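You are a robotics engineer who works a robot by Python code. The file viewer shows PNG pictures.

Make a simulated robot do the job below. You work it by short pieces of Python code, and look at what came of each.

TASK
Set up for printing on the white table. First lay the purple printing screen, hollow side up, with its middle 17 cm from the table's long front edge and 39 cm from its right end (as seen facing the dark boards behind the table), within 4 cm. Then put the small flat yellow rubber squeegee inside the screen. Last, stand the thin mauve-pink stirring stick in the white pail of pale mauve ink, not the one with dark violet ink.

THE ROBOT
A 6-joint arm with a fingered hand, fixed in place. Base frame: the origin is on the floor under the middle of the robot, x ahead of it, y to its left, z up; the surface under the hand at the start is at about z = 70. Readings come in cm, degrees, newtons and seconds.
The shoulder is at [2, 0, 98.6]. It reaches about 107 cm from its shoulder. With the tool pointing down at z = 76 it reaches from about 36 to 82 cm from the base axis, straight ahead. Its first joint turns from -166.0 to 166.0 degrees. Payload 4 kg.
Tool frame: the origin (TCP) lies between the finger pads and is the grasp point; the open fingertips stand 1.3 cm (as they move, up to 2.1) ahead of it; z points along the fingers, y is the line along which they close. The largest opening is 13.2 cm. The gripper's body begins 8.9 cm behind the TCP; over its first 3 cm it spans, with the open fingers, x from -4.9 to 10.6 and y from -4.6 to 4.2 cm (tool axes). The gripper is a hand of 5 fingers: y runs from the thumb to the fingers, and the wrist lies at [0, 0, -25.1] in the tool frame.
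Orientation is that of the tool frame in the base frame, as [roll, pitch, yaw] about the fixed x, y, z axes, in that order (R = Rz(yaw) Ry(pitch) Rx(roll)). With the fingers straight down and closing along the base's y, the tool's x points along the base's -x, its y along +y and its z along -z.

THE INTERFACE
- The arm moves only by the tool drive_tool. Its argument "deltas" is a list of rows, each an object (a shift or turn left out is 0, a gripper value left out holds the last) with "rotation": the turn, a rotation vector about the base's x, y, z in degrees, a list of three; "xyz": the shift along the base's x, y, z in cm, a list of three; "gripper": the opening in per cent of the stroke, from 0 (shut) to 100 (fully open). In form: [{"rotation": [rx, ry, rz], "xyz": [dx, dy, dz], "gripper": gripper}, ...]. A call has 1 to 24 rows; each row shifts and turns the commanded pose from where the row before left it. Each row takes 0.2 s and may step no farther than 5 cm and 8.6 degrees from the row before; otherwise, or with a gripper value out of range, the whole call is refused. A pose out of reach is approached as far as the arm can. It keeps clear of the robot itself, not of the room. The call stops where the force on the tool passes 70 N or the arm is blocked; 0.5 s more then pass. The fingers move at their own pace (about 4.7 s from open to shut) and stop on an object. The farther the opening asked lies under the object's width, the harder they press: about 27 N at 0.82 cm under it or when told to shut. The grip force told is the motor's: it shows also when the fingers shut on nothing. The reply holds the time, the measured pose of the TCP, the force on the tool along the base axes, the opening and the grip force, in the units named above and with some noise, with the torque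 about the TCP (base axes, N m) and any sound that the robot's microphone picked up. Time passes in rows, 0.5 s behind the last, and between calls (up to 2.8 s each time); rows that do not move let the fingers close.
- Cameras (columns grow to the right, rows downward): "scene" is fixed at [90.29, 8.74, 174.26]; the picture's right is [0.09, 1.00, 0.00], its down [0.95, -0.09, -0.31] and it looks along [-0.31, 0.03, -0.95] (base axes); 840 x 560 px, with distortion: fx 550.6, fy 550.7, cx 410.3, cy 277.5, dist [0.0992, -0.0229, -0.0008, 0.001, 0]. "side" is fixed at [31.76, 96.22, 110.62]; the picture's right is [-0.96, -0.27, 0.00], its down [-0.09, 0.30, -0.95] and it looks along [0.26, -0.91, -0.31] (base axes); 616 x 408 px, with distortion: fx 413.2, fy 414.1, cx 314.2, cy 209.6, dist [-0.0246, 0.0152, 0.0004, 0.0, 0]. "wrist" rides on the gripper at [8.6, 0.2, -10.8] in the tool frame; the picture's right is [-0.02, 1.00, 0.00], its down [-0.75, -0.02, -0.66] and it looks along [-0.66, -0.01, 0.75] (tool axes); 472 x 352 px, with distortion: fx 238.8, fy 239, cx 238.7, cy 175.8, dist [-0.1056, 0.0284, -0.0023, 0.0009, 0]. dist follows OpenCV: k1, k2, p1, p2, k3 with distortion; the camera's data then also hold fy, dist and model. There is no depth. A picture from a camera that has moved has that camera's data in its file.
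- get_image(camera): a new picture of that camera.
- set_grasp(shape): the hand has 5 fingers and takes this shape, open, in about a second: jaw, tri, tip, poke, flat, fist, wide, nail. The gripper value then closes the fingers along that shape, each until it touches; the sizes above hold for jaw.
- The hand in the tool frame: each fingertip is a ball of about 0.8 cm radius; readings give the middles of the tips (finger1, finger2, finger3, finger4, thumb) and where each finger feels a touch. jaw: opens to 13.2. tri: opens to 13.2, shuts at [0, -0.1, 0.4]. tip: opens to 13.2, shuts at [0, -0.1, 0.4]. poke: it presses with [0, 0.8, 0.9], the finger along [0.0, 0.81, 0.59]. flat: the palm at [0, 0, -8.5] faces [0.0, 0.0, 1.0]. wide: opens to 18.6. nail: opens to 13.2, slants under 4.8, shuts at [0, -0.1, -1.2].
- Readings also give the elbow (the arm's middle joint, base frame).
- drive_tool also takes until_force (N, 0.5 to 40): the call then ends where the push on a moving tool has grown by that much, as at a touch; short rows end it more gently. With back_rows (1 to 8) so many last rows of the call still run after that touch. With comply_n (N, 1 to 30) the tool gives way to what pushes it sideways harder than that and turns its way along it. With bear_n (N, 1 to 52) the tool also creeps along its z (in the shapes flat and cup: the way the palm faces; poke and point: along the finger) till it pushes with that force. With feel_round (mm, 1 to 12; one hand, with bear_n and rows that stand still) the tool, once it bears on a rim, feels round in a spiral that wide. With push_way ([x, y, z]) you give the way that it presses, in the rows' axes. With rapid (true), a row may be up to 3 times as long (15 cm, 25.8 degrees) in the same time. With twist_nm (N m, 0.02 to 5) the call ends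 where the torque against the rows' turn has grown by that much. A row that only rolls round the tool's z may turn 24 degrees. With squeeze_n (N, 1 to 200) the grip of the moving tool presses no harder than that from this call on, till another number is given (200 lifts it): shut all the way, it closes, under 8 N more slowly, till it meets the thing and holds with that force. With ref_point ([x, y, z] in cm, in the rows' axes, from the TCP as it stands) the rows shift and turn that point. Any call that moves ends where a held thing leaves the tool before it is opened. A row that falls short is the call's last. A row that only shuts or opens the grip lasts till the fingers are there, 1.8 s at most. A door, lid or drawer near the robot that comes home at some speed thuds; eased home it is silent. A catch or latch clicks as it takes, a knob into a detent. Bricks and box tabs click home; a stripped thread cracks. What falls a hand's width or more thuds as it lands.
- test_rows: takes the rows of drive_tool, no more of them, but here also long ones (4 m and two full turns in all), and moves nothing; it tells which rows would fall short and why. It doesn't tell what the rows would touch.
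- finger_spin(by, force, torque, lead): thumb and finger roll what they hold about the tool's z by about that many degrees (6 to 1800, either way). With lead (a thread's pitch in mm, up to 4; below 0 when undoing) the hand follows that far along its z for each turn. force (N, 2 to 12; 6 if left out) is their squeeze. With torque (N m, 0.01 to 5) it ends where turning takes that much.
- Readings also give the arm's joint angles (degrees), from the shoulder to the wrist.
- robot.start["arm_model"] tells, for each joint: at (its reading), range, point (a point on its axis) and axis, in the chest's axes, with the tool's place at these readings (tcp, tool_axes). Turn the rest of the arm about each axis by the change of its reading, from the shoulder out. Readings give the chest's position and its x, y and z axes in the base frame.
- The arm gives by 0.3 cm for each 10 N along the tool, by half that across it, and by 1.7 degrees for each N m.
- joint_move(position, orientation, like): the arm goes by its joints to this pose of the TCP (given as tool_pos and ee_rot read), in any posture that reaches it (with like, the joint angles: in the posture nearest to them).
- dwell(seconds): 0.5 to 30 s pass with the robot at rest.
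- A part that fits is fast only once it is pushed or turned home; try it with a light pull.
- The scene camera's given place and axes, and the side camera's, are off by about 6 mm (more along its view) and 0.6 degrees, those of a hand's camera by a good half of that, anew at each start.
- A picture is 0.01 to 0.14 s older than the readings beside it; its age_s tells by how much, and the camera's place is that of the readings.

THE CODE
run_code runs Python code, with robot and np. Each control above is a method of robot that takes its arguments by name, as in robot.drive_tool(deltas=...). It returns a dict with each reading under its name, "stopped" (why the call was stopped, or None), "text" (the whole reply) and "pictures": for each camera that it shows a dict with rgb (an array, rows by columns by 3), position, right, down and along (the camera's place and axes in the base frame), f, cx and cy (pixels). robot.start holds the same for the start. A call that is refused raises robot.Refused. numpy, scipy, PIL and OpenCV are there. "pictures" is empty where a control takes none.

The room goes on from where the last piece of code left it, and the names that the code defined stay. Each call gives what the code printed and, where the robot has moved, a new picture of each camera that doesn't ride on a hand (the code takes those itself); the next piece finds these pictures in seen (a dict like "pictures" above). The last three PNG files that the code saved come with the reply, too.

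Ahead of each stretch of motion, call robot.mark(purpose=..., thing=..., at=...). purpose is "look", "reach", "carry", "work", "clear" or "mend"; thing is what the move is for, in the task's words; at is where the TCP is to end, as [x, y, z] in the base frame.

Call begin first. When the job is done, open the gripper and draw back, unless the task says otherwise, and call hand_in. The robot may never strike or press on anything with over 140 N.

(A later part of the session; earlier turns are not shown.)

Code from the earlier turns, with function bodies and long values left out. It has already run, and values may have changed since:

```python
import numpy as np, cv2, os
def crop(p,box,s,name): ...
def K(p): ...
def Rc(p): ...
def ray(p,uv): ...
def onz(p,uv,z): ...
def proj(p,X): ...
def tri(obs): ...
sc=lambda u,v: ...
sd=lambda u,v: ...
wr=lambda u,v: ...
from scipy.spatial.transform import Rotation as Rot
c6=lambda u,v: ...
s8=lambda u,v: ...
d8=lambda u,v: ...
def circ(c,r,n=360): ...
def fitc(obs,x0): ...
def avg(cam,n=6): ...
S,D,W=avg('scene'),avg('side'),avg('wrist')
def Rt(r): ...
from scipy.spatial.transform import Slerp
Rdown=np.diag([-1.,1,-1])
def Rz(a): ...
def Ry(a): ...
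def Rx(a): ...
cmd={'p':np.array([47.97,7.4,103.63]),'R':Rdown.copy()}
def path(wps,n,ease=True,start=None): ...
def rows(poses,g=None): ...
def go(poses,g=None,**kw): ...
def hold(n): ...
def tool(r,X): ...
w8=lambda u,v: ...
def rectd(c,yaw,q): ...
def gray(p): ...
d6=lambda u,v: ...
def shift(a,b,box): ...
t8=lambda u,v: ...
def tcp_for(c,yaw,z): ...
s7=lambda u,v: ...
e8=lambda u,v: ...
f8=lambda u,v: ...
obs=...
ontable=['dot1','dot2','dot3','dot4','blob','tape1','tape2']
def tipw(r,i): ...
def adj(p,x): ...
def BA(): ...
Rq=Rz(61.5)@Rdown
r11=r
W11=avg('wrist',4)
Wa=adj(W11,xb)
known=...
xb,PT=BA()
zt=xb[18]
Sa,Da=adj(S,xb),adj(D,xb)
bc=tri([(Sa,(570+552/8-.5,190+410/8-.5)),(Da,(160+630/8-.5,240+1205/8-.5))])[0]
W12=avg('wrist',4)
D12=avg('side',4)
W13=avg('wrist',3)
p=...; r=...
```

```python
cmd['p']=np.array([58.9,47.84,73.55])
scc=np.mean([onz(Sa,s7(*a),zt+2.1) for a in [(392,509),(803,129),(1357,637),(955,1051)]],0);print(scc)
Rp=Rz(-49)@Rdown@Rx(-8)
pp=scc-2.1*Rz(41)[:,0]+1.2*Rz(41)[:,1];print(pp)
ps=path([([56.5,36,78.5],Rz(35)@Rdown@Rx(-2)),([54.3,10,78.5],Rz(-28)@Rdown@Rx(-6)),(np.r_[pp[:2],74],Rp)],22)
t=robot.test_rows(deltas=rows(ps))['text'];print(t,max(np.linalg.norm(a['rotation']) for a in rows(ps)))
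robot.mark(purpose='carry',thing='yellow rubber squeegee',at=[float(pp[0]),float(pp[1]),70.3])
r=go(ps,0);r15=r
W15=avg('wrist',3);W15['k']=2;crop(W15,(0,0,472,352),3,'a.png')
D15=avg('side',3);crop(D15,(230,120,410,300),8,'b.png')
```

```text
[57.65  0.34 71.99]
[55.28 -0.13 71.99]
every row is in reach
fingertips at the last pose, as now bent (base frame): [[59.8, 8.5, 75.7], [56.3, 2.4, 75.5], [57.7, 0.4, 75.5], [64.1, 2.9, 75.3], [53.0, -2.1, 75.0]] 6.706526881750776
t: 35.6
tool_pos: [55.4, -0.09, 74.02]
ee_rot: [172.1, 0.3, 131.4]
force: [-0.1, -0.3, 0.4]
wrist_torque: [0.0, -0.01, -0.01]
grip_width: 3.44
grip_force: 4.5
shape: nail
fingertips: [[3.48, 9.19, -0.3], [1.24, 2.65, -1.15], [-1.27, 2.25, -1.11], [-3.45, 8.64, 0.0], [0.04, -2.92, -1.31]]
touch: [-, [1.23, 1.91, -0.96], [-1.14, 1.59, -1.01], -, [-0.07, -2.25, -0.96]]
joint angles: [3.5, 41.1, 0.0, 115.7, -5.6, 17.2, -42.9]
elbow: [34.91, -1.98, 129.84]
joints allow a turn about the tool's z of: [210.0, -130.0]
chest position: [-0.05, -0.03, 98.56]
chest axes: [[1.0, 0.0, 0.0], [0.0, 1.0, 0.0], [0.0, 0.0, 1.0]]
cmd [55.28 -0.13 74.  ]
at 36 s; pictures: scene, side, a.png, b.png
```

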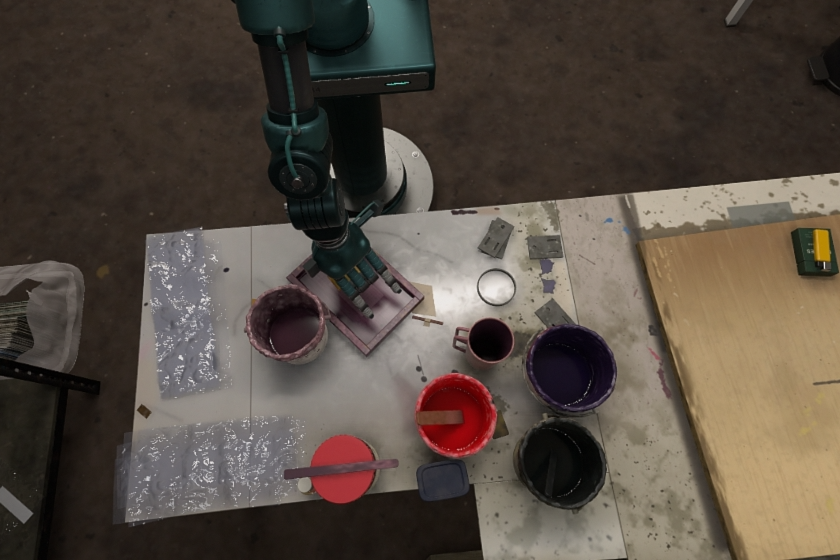

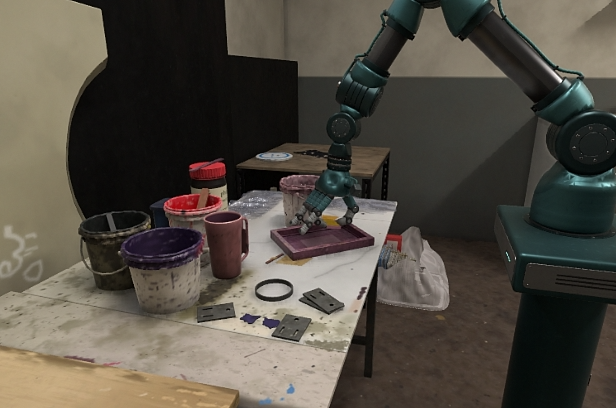

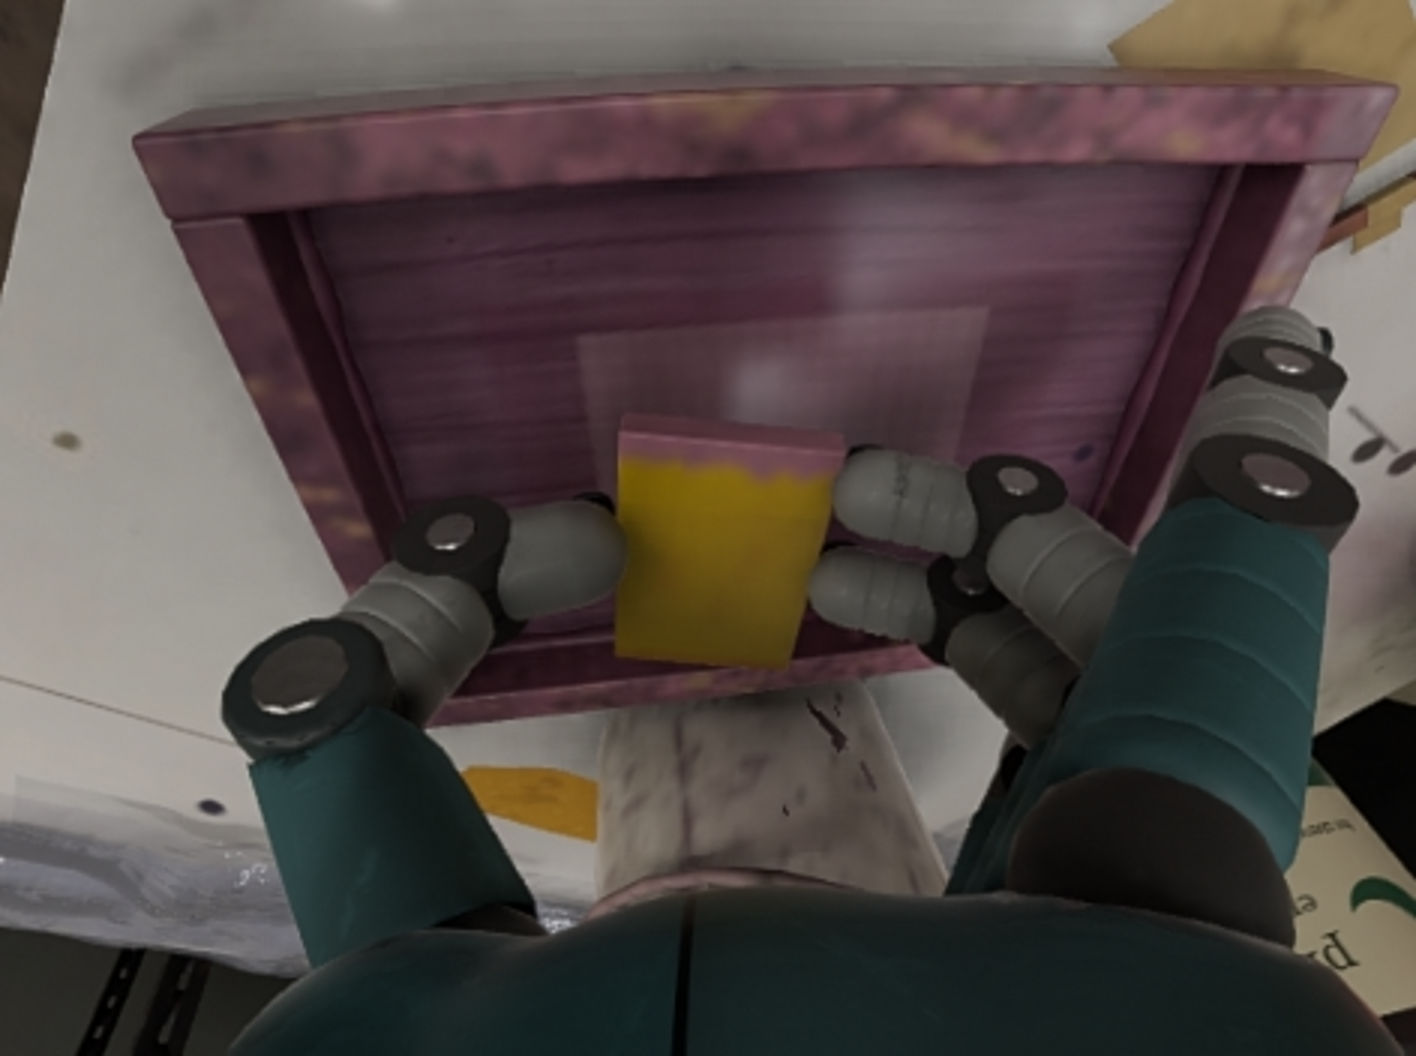

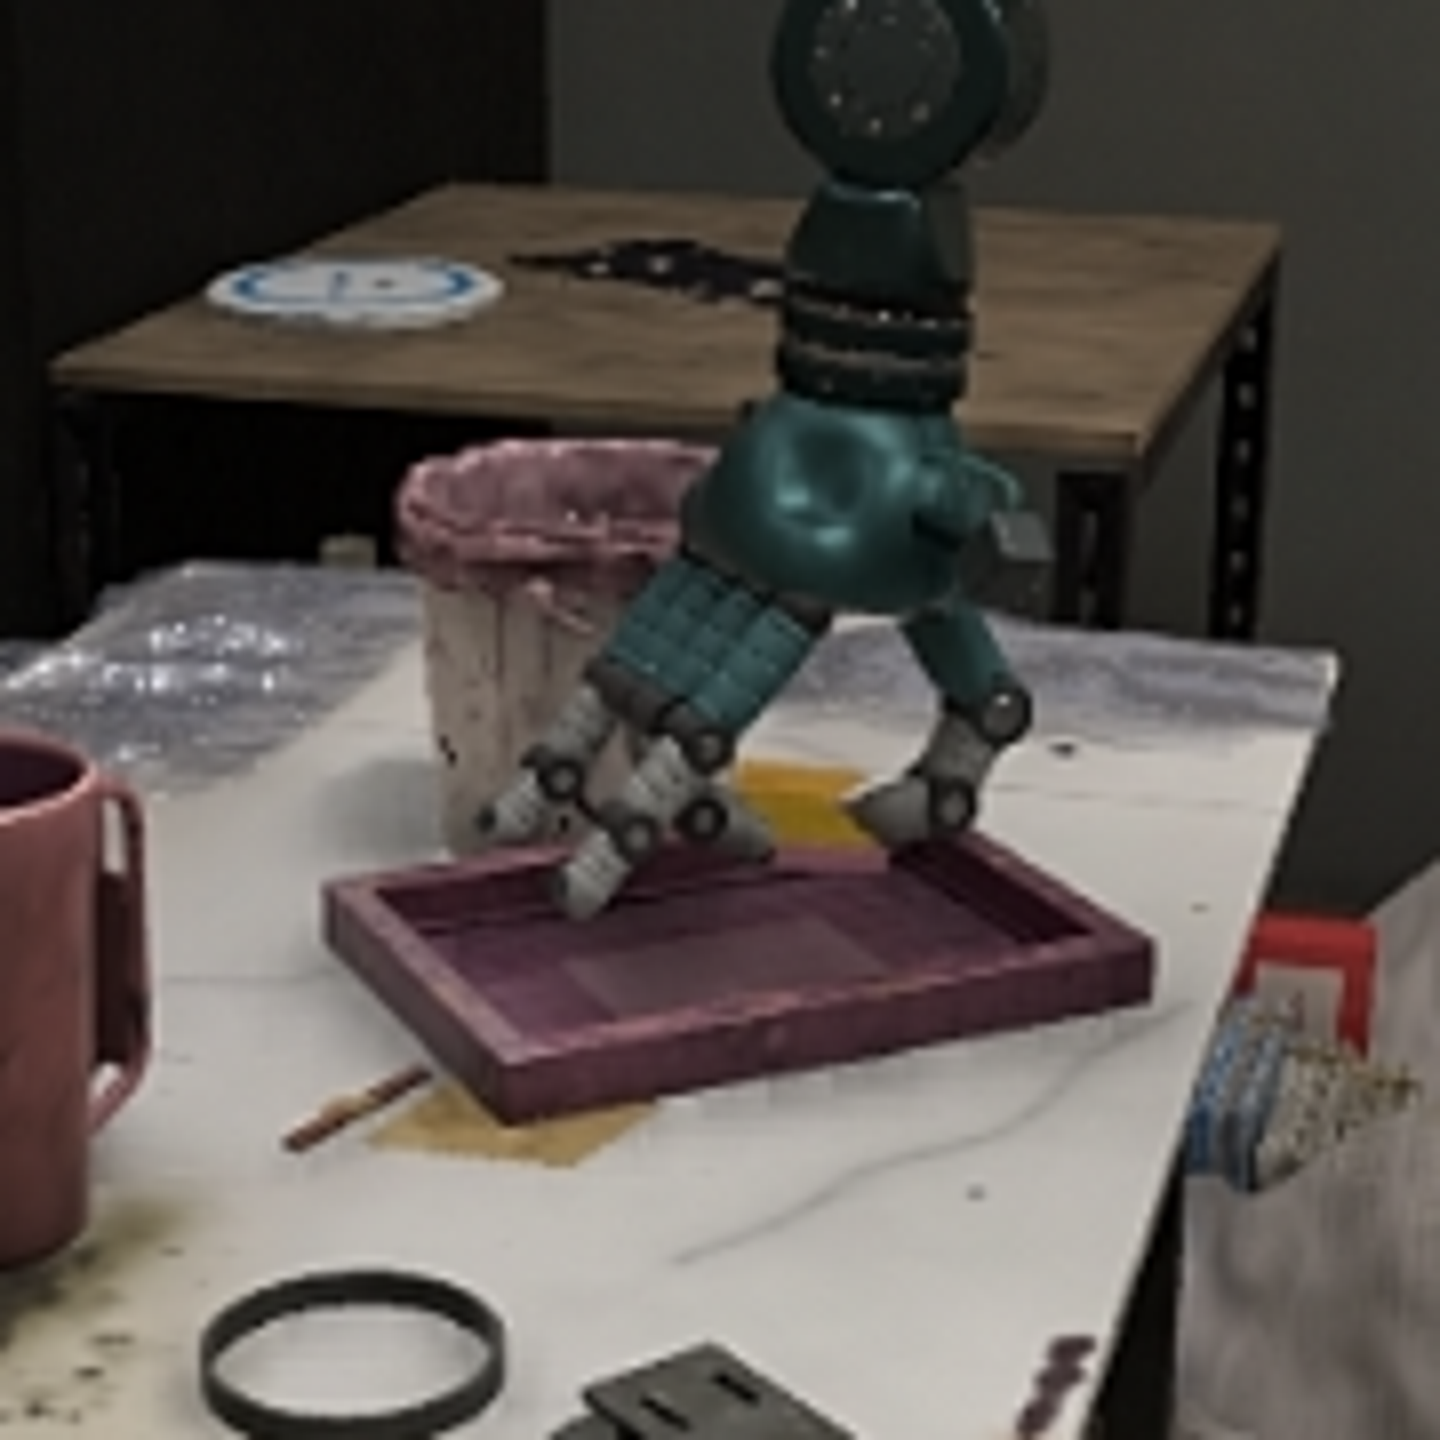

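```python
p=cmd['p'].copy()
r=go(path([(np.r_[p[:2],70.2],Rp)],9),0,until_force=2.5);r16=r
W16=avg('wrist',3);crop(W16,(0,0,472,352),3,'a.png')
D16=avg('side',3);crop(D16,(230,120,410,300),8,'b.png')
```

```text
t: 38.5
tool_pos: [55.33, -0.02, 70.41]
ee_rot: [171.6, 0.0, 130.7]
force: [-0.4, -0.7, 1.6]
wrist_torque: [0.01, 0.05, 0.03]
grip_width: 3.44
grip_force: 4.7
shape: nail
fingertips: [[3.54, 8.97, -0.2], [1.24, 2.65, -1.15], [-1.27, 2.25, -1.11], [-3.45, 8.64, 0.0], [0.04, -2.92, -1.31]]
touch: [-, [1.25, 1.86, -1.02], [-1.14, 1.69, -1.02], -, [-0.12, -2.3, -0.77]]
joint angles: [3.8, 45.3, 0.0, 115.8, -5.9, 12.9, -43.0]
elbow: [37.15, -2.18, 127.75]
joints allow a turn about the tool's z of: [210.0, -130.0]
chest position: [-0.05, -0.03, 98.56]
chest axes: [[1.0, 0.0, 0.0], [0.0, 1.0, 0.0], [0.0, 0.0, 1.0]]
stopped in row 9: the force on the tool changed by as much as was asked; the commanded pose now lies on the row's line, as far along as the tool got
cmd [55.33 -0.02 70.41]
at 38 s; pictures: scene, side, a.png, b.png
```

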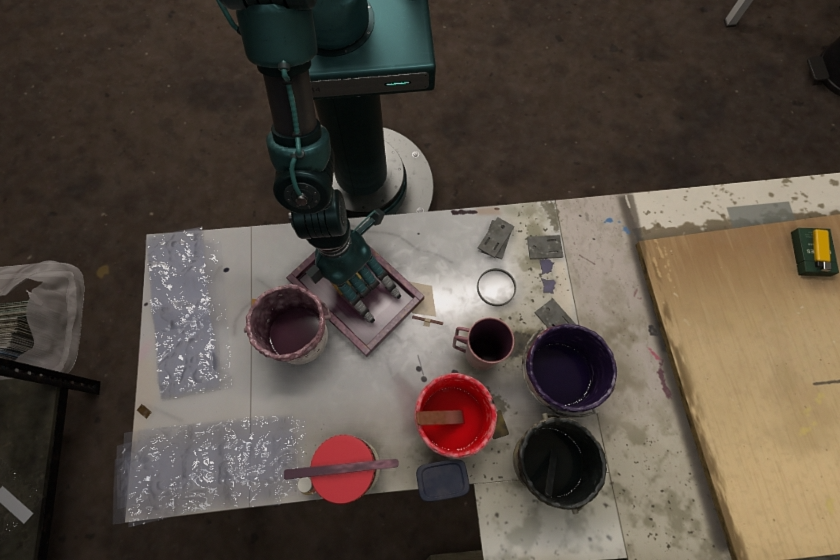

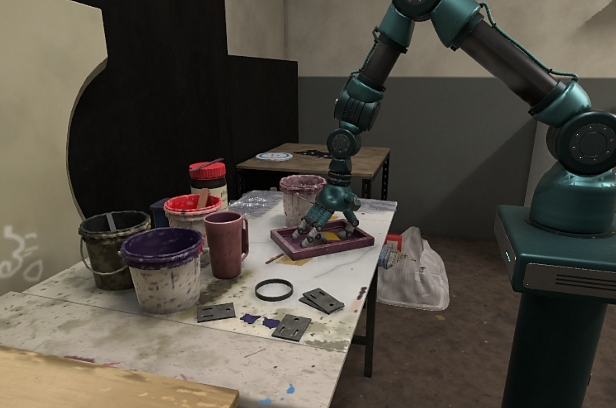

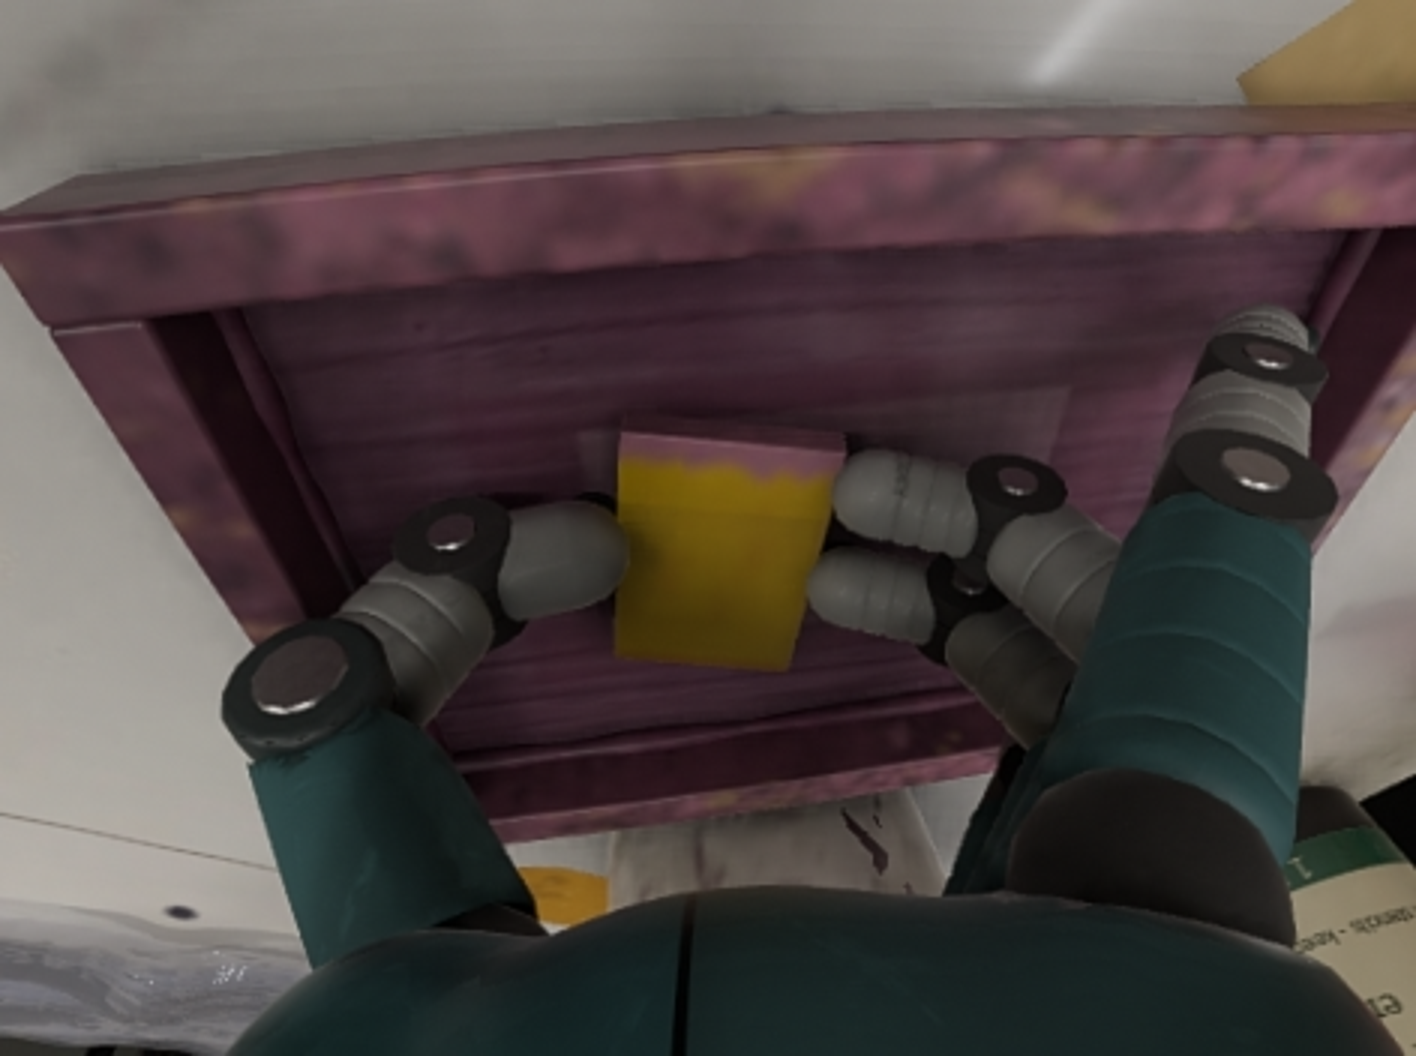

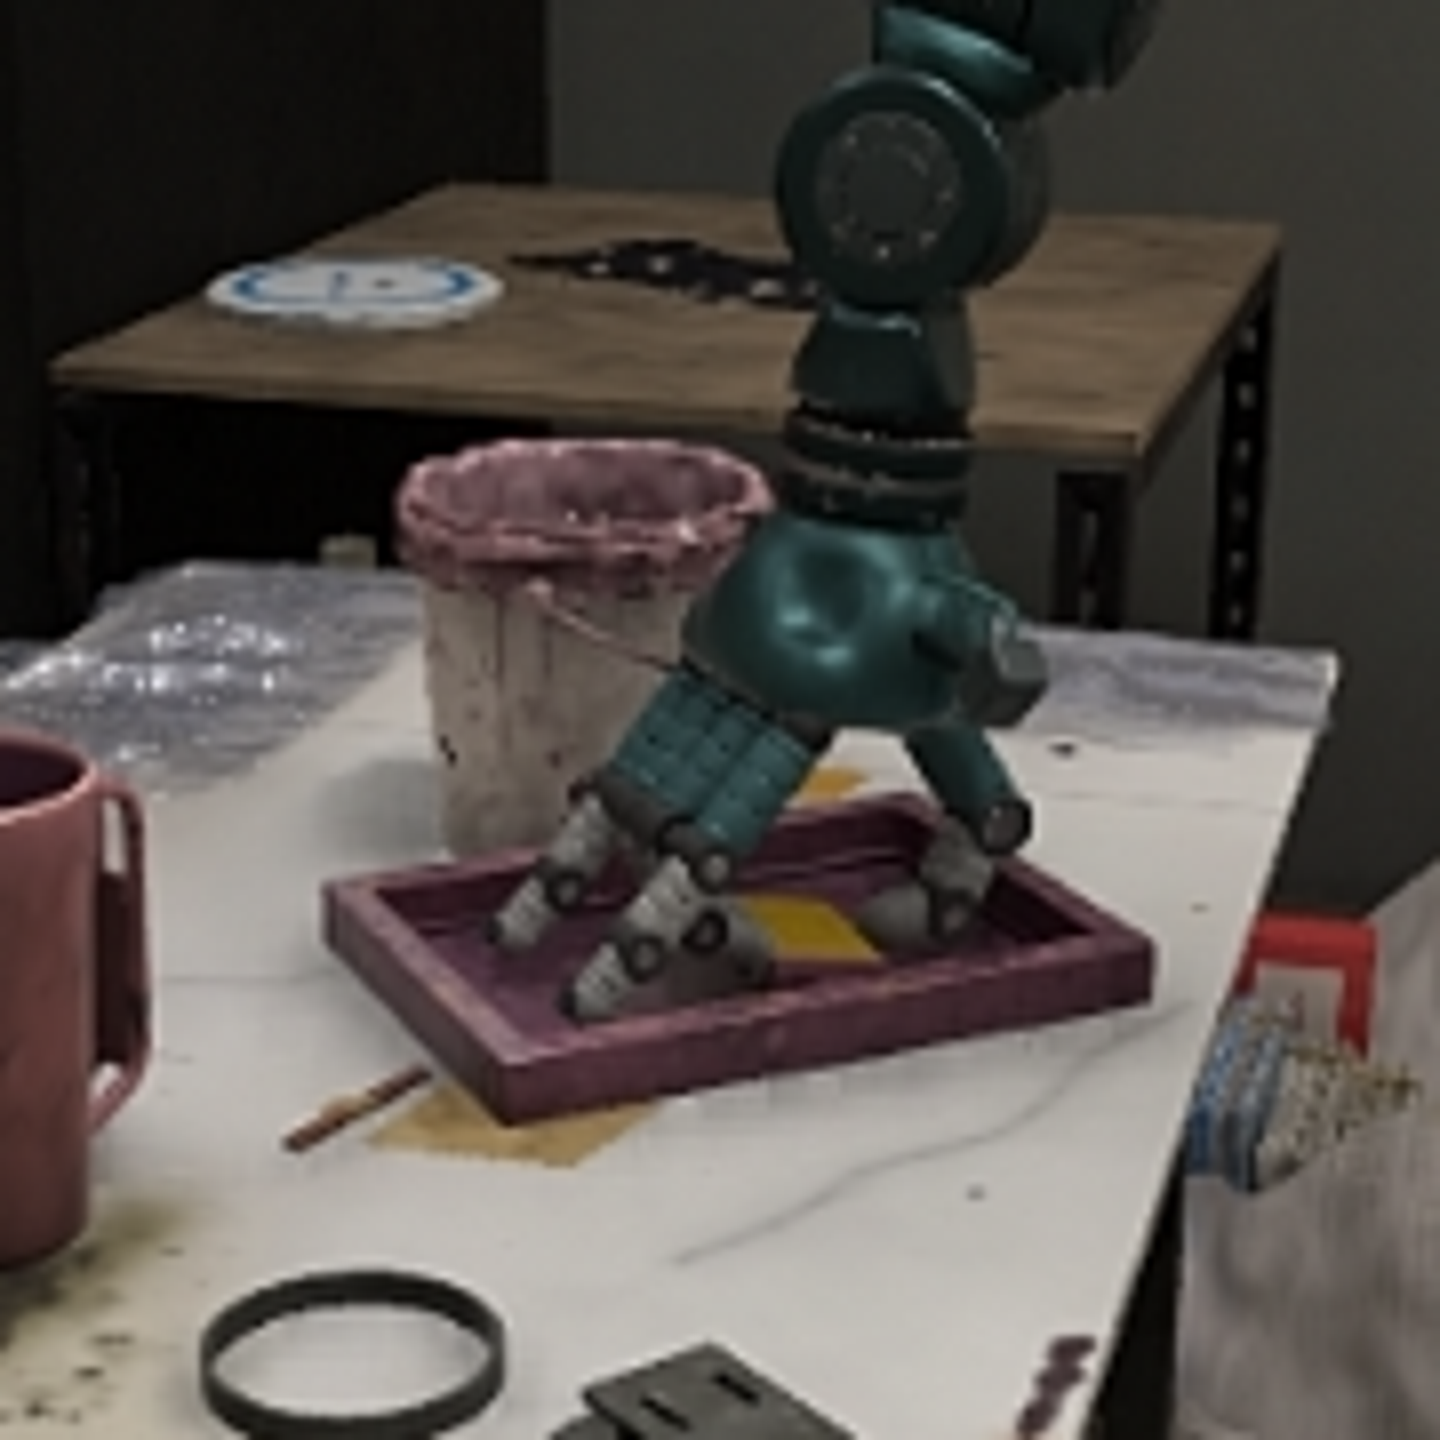

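```python
def Rgr(pitch,az=0):
    c,s=np.cos(np.radians(pitch)),np.sin(np.radians(pitch)); return Rz(az)@np.array([[0,1,0],[s,0,c],[c,0,-s]]).T
cmd['R']=Rp.copy();p=cmd['p'].copy()
Rg=Rgr(6)
sl=Slerp([0,1],Rot.from_matrix([Rp,Rg]))
ps=hold(2)+path([(p+[0,0,4.5],Rp),([60,4.5,87],sl(0.3).as_matrix())],10)
print(robot.test_rows(deltas=rows(ps+[(np.array([90,4.7,87.7]),Rg)]))['text'])
robot.mark(purpose='clear',thing='yellow rubber squeegee',at=[60,4.5,87])
r=go(ps,[35.5]*6+[60]*6)
robot.mark(purpose='reach',thing='mauve-pink stirring stick',at=[90.1,4.7,87.7])
r=robot.set_grasp(shape='tip');print(r['text']); r17=r
S17=avg('scene',6);D17=avg('side',6);W17=avg('wrist',4);W17['k']=2
crop(S17,(270,420,420,520),10,'a.png');crop(D17,(170,100,410,300),7,'b.png');crop(W17,(0,0,472,352),3,'c.png')
```

```text
every row is in reach
fingertips at the last pose, as now bent (base frame): [[90.7, 8.1, 96.5], [89.1, 5.8, 90.3], [89.1, 3.4, 90.0], [90.8, 1.1, 96.2], [88.4, 4.6, 84.8]]
t: 42.5
tool_pos: [60.02, 4.37, 86.87]
ee_rot: [149.2, 6.0, 119.4]
force: [-0.2, 1.2, -0.2]
wrist_torque: [0.01, -0.03, 0.01]
grip_width: 7.9
grip_force: 0.0
shape: nail
fingertips: [[3.42, 10.2, -1.16], [1.22, 4.71, 0.5], [-1.23, 4.83, 0.49], [-3.51, 10.21, -1.27], [0.08, -4.97, 0.3]]
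joint angles: [1.7, 27.1, 0.0, 122.8, -10.7, 0.6, -29.8]
elbow: [26.46, -0.9, 137.03]
joints allow a turn about the tool's z of: [200.0, -140.0]
chest position: [-0.05, -0.03, 98.56]
chest axes: [[1.0, 0.0, 0.0], [0.0, 1.0, 0.0001], [0.0, -0.0001, 1.0]]
cmd [60.   4.5 87. ]
t: 43.4
tool_pos: [60.01, 4.37, 86.86]
ee_rot: [149.3, 6.1, 119.4]
force: [-0.2, 1.3, -0.2]
wrist_torque: [0.01, 0.0, -0.01]
grip_width: 13.08
grip_force: 0.0
shape: tip
fingertips: [[3.42, 10.2, -1.16], [1.21, 7.28, 0.61], [-1.2, 7.28, 0.61], [-3.51, 10.21, -1.27], [-0.03, -7.3, 0.39]]
joint angles: [1.8, 27.1, 0.0, 122.8, -10.8, 0.5, -29.9]
elbow: [26.34, -0.6, 137.5]
chest position: [-0.05, -0.03, 98.56]
chest axes: [[1.0, 0.0, 0.0], [0.0, 1.0, 0.0], [0.0, 0.0, 1.0]]
at 43 s; pictures: scene, side, a.png, b.png, c.png
```

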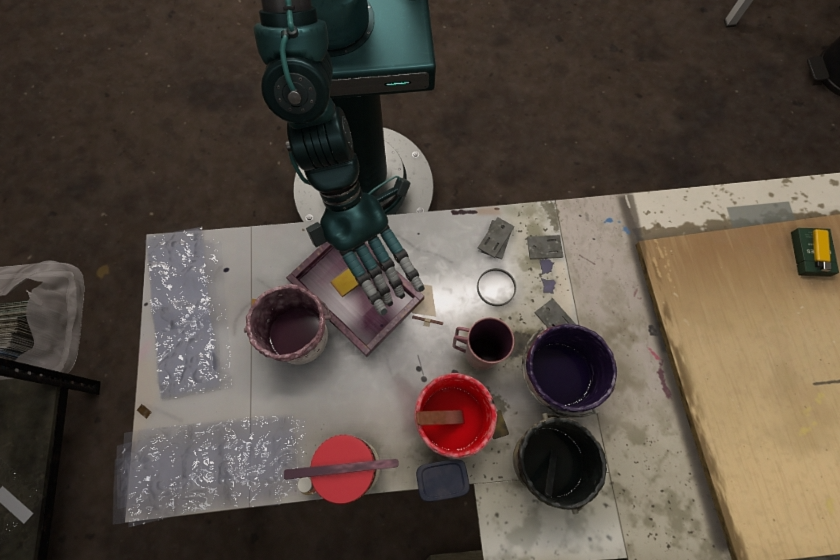

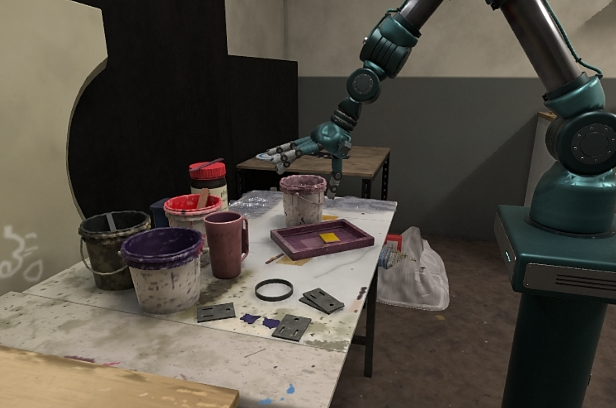

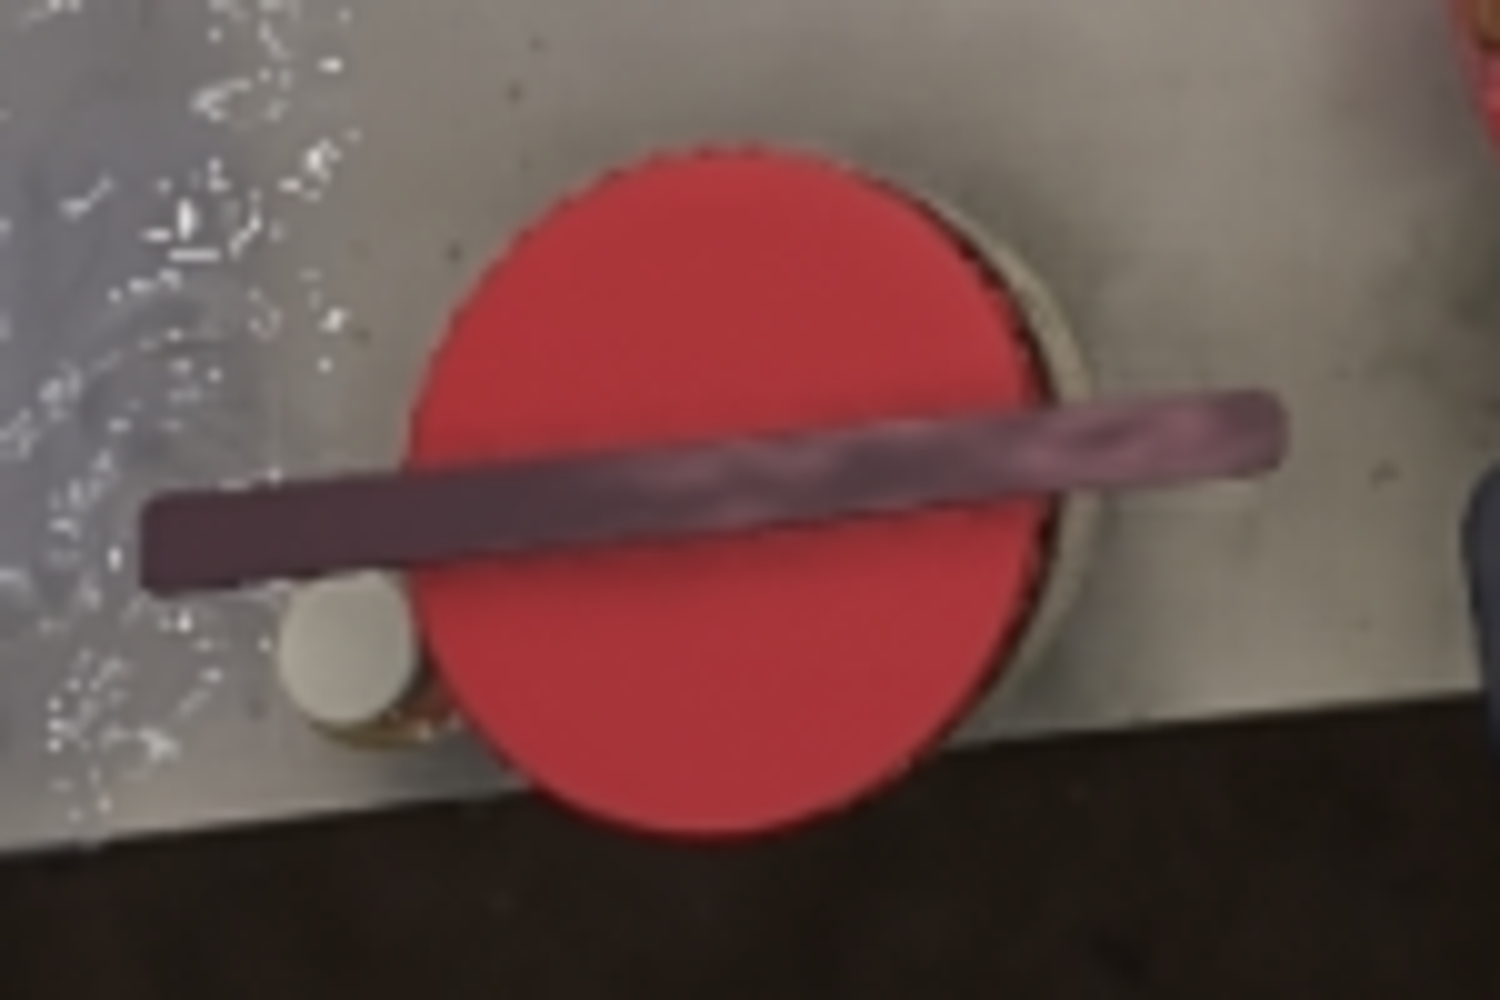

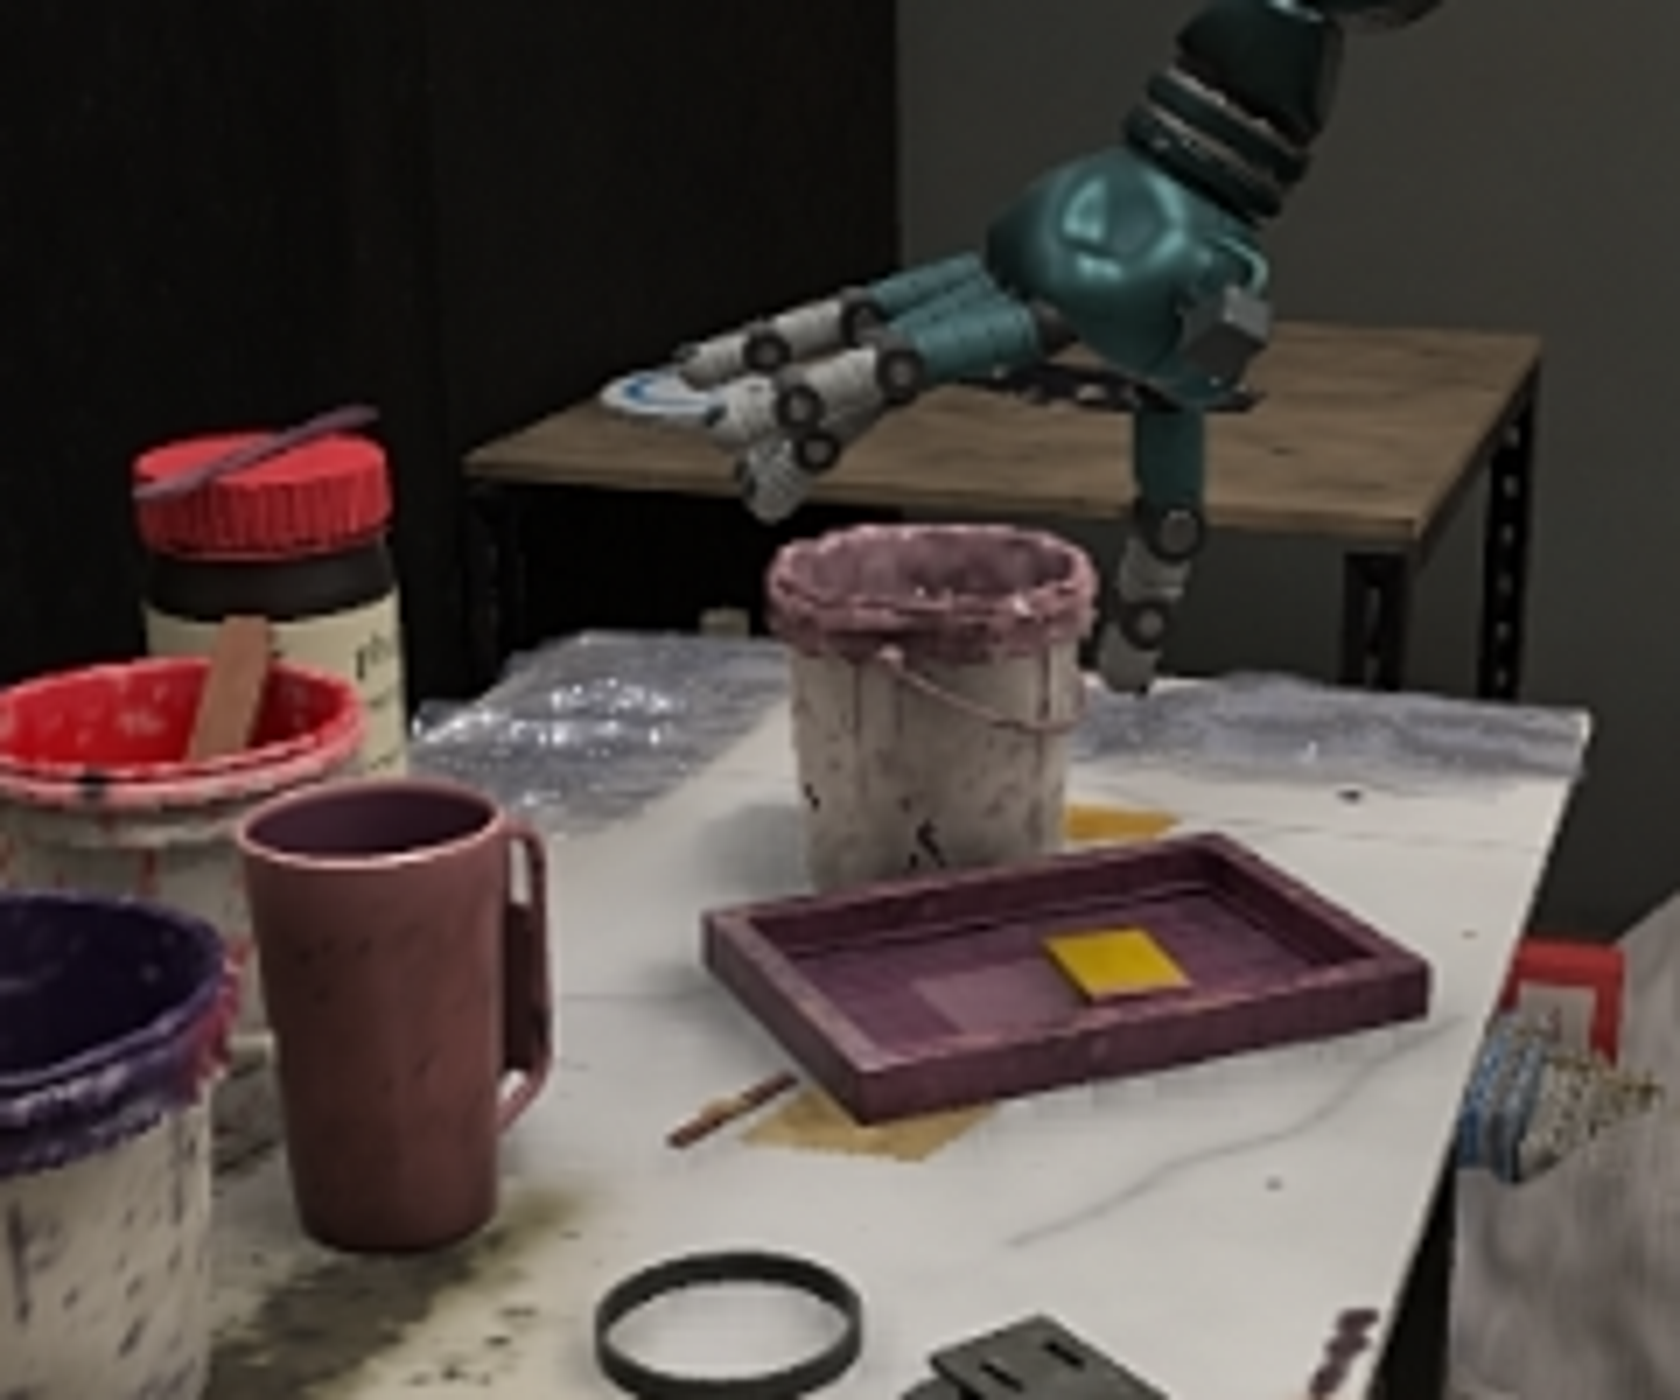

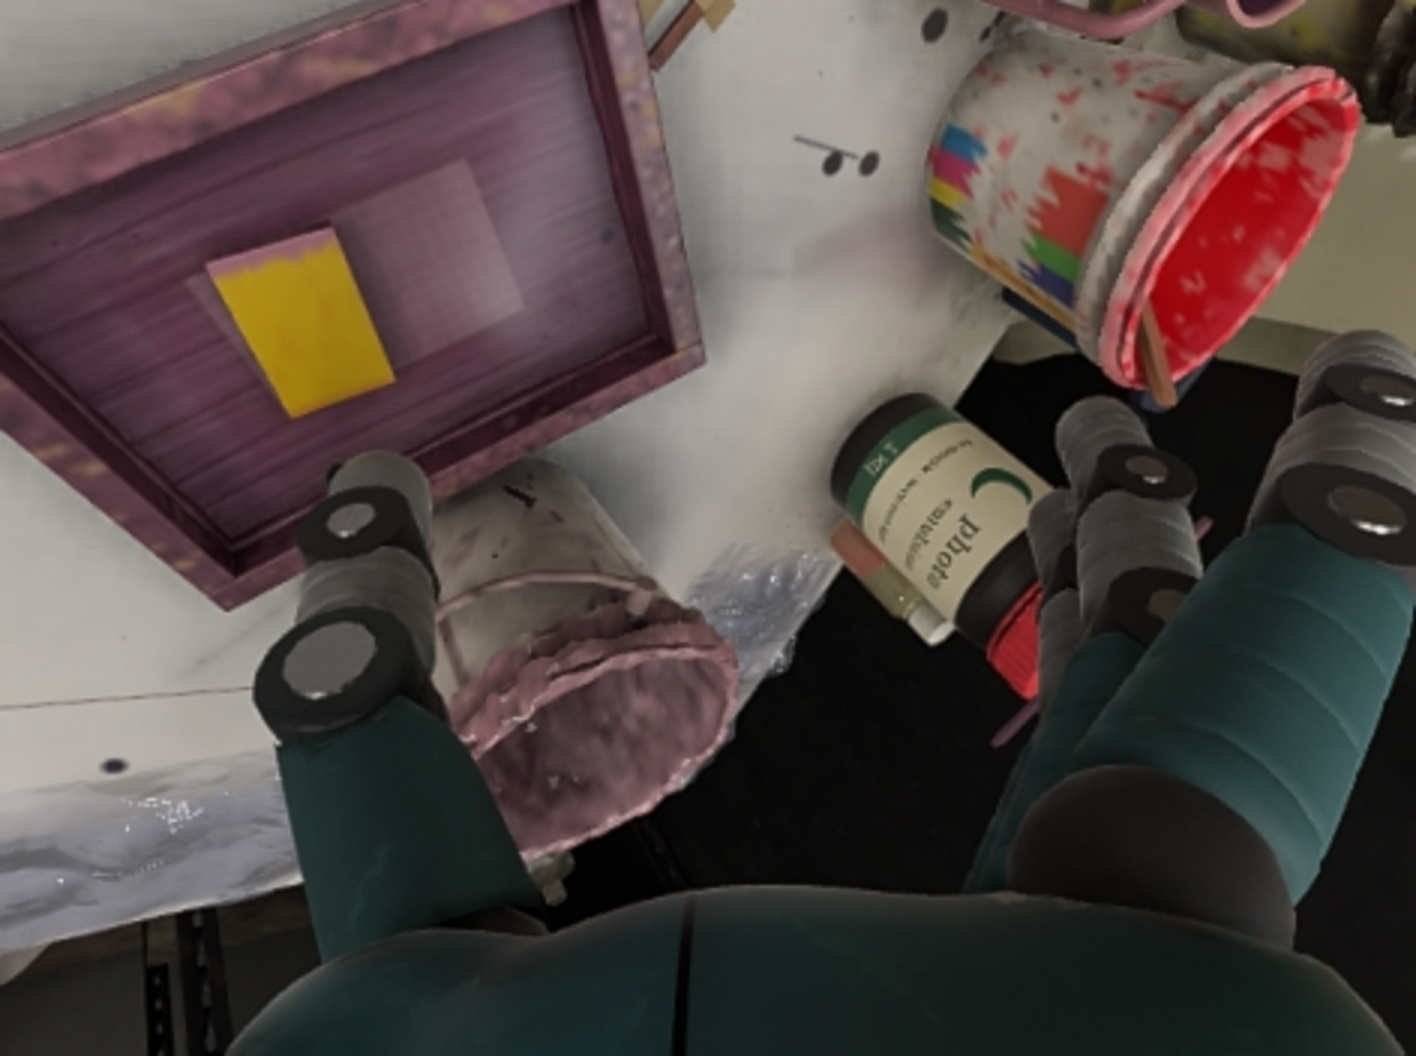

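```python
s10=lambda u,v:(270+(u+.5)/10-.5,420+(v+.5)/10-.5)
obs['stickL'][0]=(S,s10(1287,431));obs['stickR'][0]=(S,s10(139,548))
obs['stickL'].append((W17,wr(1208,520)));obs['stickR'].append((W17,wr(994,745)))
obs['redstick'].append((W17,wr(1166,403)));obs['dot2'].append((W17,wr(114,766)));obs['D'].append((W17,wr(706,361)))
obs['dot2'].append((W15,wr(210,807)));obs['dot4'].append((W15,wr(66,441)));obs['C'].append((W15,wr(1399,88)))
obs['dot7']=[(S,s7(1321,1145)),(W,wr(776,492)),(W17,wr(832,163))]
obs['dot8']=[(S,s7(1358,1219)),(W,wr(785,511)),(W17,wr(869,164))]
ontable+=['dot7','dot8']
xb,PT=BA();zt=xb[18];Sa,Da=adj(S,xb),adj(D,xb)
for k in ('stickL','stickR','redstick'):print(k,PT[k])
zs=PT['stickL'][2]
for a in [(1160,397),(1167,483),(1040,450),(1287,431)]:print(a,onz(Sa,s10(*a),zs))
pr=fitc([(Sa,[c6(*a) for a in [(97,310),(350,88),(570,290),(330,545),(170,160),(510,150),(160,480),(500,470)]]),(Da,[sd(*a) for a in [(1118,325),(1308,325),(1213,298)]]),(adj(W17,xb),[wr(*a) for a in [(738,680),(700,770),(600,835)]])],[66,-11,83,6.8]);print('pail',pr)
print('jar lid',fitc([(Sa,[s10(*a) for a in [(408,450),(730,143),(1038,420),(710,840)]]),(Da,[sd(*a) for a in [(756,268),(902,262),(815,247),(830,282)]])],[90,-1,87,5]))
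for z in (72,74,76): print('ink',z,[round(float(np.linalg.norm(onz(Sa,s7(*a),z)[:2]-pr[0][:2])),2) for a in [(282,940),(300,1000),(335,1045),(290,850)]])
def seg(a,b,r,n=5): return [np.r_[np.array(a)+(np.array(b)-np.array(a))*t,r] for t in np.linspace(0,1,n)]
def hand(w):
    u=w/13.2;H=[]
    th=[(0,-3.2,-9.5),(0,-4.9-2.1*u,-4.7),(0,-2.4-5.1*u,-1.3-.6*u),(0,-1-6.4*u,.3)]
    for a,b,rr in zip(th,th[1:],(1.4,1.3,1.1)):H+=seg(a,b,rr)
    for x in (-1.25,1.25):
        f=[(x,2.6,-9.3),(x,5.0+1.5*u,-4.3),(x,2.9+4.6*u,-.7-1.1*u),(x,.8+6.5*u,.5)]
        for a,b,rr in zip(f,f[1:],(1.1,1.0,.85)):H+=seg(a,b,rr)
    for x in (-3.5,3.5):
        for f in ([(x,2.6,-9.3),(x,7.0,-6),(x,10.2,-1.2)],[(x,2.6,-9.3),(x,6.4,-5.2),(x,8.6,0)]):
            for a,b,rr in zip(f,f[1:],(1.1,1.0)):H+=seg(a,b,rr)
    for x in (-2.5,0,2.7):
        for y in (-2,1.8):H+=seg((x,y,-11.2),(x,y,-13),2.6,2)
    H+=seg((-5.8,2,-11),(-5.8,2,-13),1.3,3)+seg((5,0,-12.3),(10,0,-12.2),1.8)+seg((0,0,-15),(0,0,-21),3.3)+[np.array([0,0,-25.1,5])]
    return np.array(H)
def cyl(X,c,r,top):
    d=np.c_[np.linalg.norm(X[:,:2]-c,axis=1)-r,X[:,2]-top];return np.linalg.norm(np.maximum(d,0),axis=1)+np.minimum(d.max(1),0)
OB={'pail':(pr[0][:2],7.0,83.1),'mug':((72.4,23.4),4,82.8),'mugh':((70.8,18.5),2.2,82.5),'red':((84,16.2),6.8,82.8),'redstick':(PT['redstick'][:2]+[0,.6],1.3,84.9),'lid':((90.5,-1.8),4.85,87.4),'jar':((90.5,-1.8),5.3,83)}
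def clear(ps,ws):
    out={k:99 for k in OB}
    for (p,R),w in zip(ps,ws):
        H=hand(w);X=p+H[:,:3]@R.T
        for k,o in OB.items(): out[k]=min(out[k],round(float((cyl(X,*o)-H[:,3]).min()),2))
    return out
for pitch in (6,10):
    Rg=Rgr(pitch);pg=np.array([90.1,4.7,87.8])
    ps=path([([73,4.4,89.5],Rgr(24,1)),(pg-4.5*Rg[:,2],Rg)],18)
    print(pitch,clear(ps,[max(2.6,13.2-.55*i) for i in range(18)]),clear([(pg,Rg)],[2.6]))
```

```text
[[ 0.23 -0.32 -0.16  0.22  0.4  -0.  ]
 [ 0.19 -0.28  0.3   0.02  0.22 -0.03]
 [-0.29 -0.21 -0.35  0.02 -0.13  0.01]] 69.90235046024765 0.6793502946018815
stickL [90.46  6.58 87.93]
stickR [ 90.4  -10.3   87.85]
redstick [84.14  9.94 84.61]
(1160, 397) [89.81  4.75 87.93]
(1167, 483) [91.    4.77 87.93]
(1040, 450) [90.38  2.93 87.93]
(1287, 431) [90.45  6.58 87.93]
pail (array([ 66.03, -10.92,  82.82,   6.61]), array([0.5, 0.7, 0.9, 1.1, 0.5, 0.3, 0.3, 1.7, 0.5, 0.8, 0.3, 3.2, 1.7, 1.3]))
jar lid (array([90.36, -1.84, 87.31,  4.77]), array([0.5, 0.1, 0.2, 0.4, 0.3, 0.7, 1.1, 0.7]))
ink 72 [5.17, 5.14, 5.08, 5.32]
ink 74 [4.75, 4.91, 5.05, 4.69]
ink 76 [4.39, 4.76, 5.08, 4.08]
6 {'pail': 6.08, 'mug': 6.46, 'mugh': 5.66, 'red': 3.66, 'redstick': 3.25, 'lid': 2.18, 'jar': 2.6} {'pail': 6.33, 'mug': 7.11, 'mugh': 7.04, 'red': 2.82, 'redstick': 2.76, 'lid': 0.56, 'jar': 0.9}
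10 {'pail': 6.54, 'mug': 7.44, 'mugh': 6.79, 'red': 3.86, 'redstick': 3.27, 'lid': 2.27, 'jar': 2.88} {'pail': 7.51, 'mug': 7.77, 'mugh': 7.75, 'red': 3.35, 'redstick': 3.14, 'lid': 0.57, 'jar': 1.05}
at 43 s; pictures: none, as the robot has not moved
```

```python
Rg=Rgr(5);pg=np.array([90.0,4.7,87.85])
ps=path([([73,4.4,89.5],Rgr(24,1)),(pg-4.0*Rg[:,2],Rg)],18)
t=robot.test_rows(deltas=rows(ps))['text'];print(t)
assert 'every row' in t
r=go(ps,20);r18=r
S18=avg('scene',6);D18=avg('side',6);W18=avg('wrist',4);W18['k']=2
crop(S18,(270,400,440,520),9,'a.png');crop(D18,(150,100,330,240),9,'b.png');crop(W18,(0,0,472,352),3,'c.png')
```

```text
every row is in reach
fingertips at the last pose, as now bent (base frame): [[85.7, 8.1, 98.3], [87.2, 5.8, 95.3], [87.2, 3.4, 95.3], [85.7, 1.1, 98.5], [85.8, 4.6, 80.8]]
t: 47.5
tool_pos: [86.16, 4.71, 88.04]
ee_rot: [94.8, -0.2, 89.9]
force: [-0.9, -0.8, 0.3]
wrist_torque: [-0.01, -0.01, 0.0]
grip_width: 2.53
grip_force: 0.0
shape: tip
fingertips: [[3.54, 10.29, -1.14], [1.16, 2.09, 0.52], [-1.19, 2.11, 0.57], [-3.47, 10.22, -1.21], [0.02, -2.3, 0.38]]
joint angles: [-6.3, 56.3, 0.0, 97.9, 12.2, -58.7, 11.0]
elbow: [41.94, 4.5, 120.4]
joints allow a turn about the tool's z of: [160.0, -180.0]
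chest position: [-0.05, -0.03, 98.56]
chest axes: [[1.0, 0.0, 0.0], [0.0, 1.0, 0.0], [0.0, 0.0, 1.0]]
cmd [86.02  4.7  88.2 ]
at 47 s; pictures: scene, side, a.png, b.png, c.png
```

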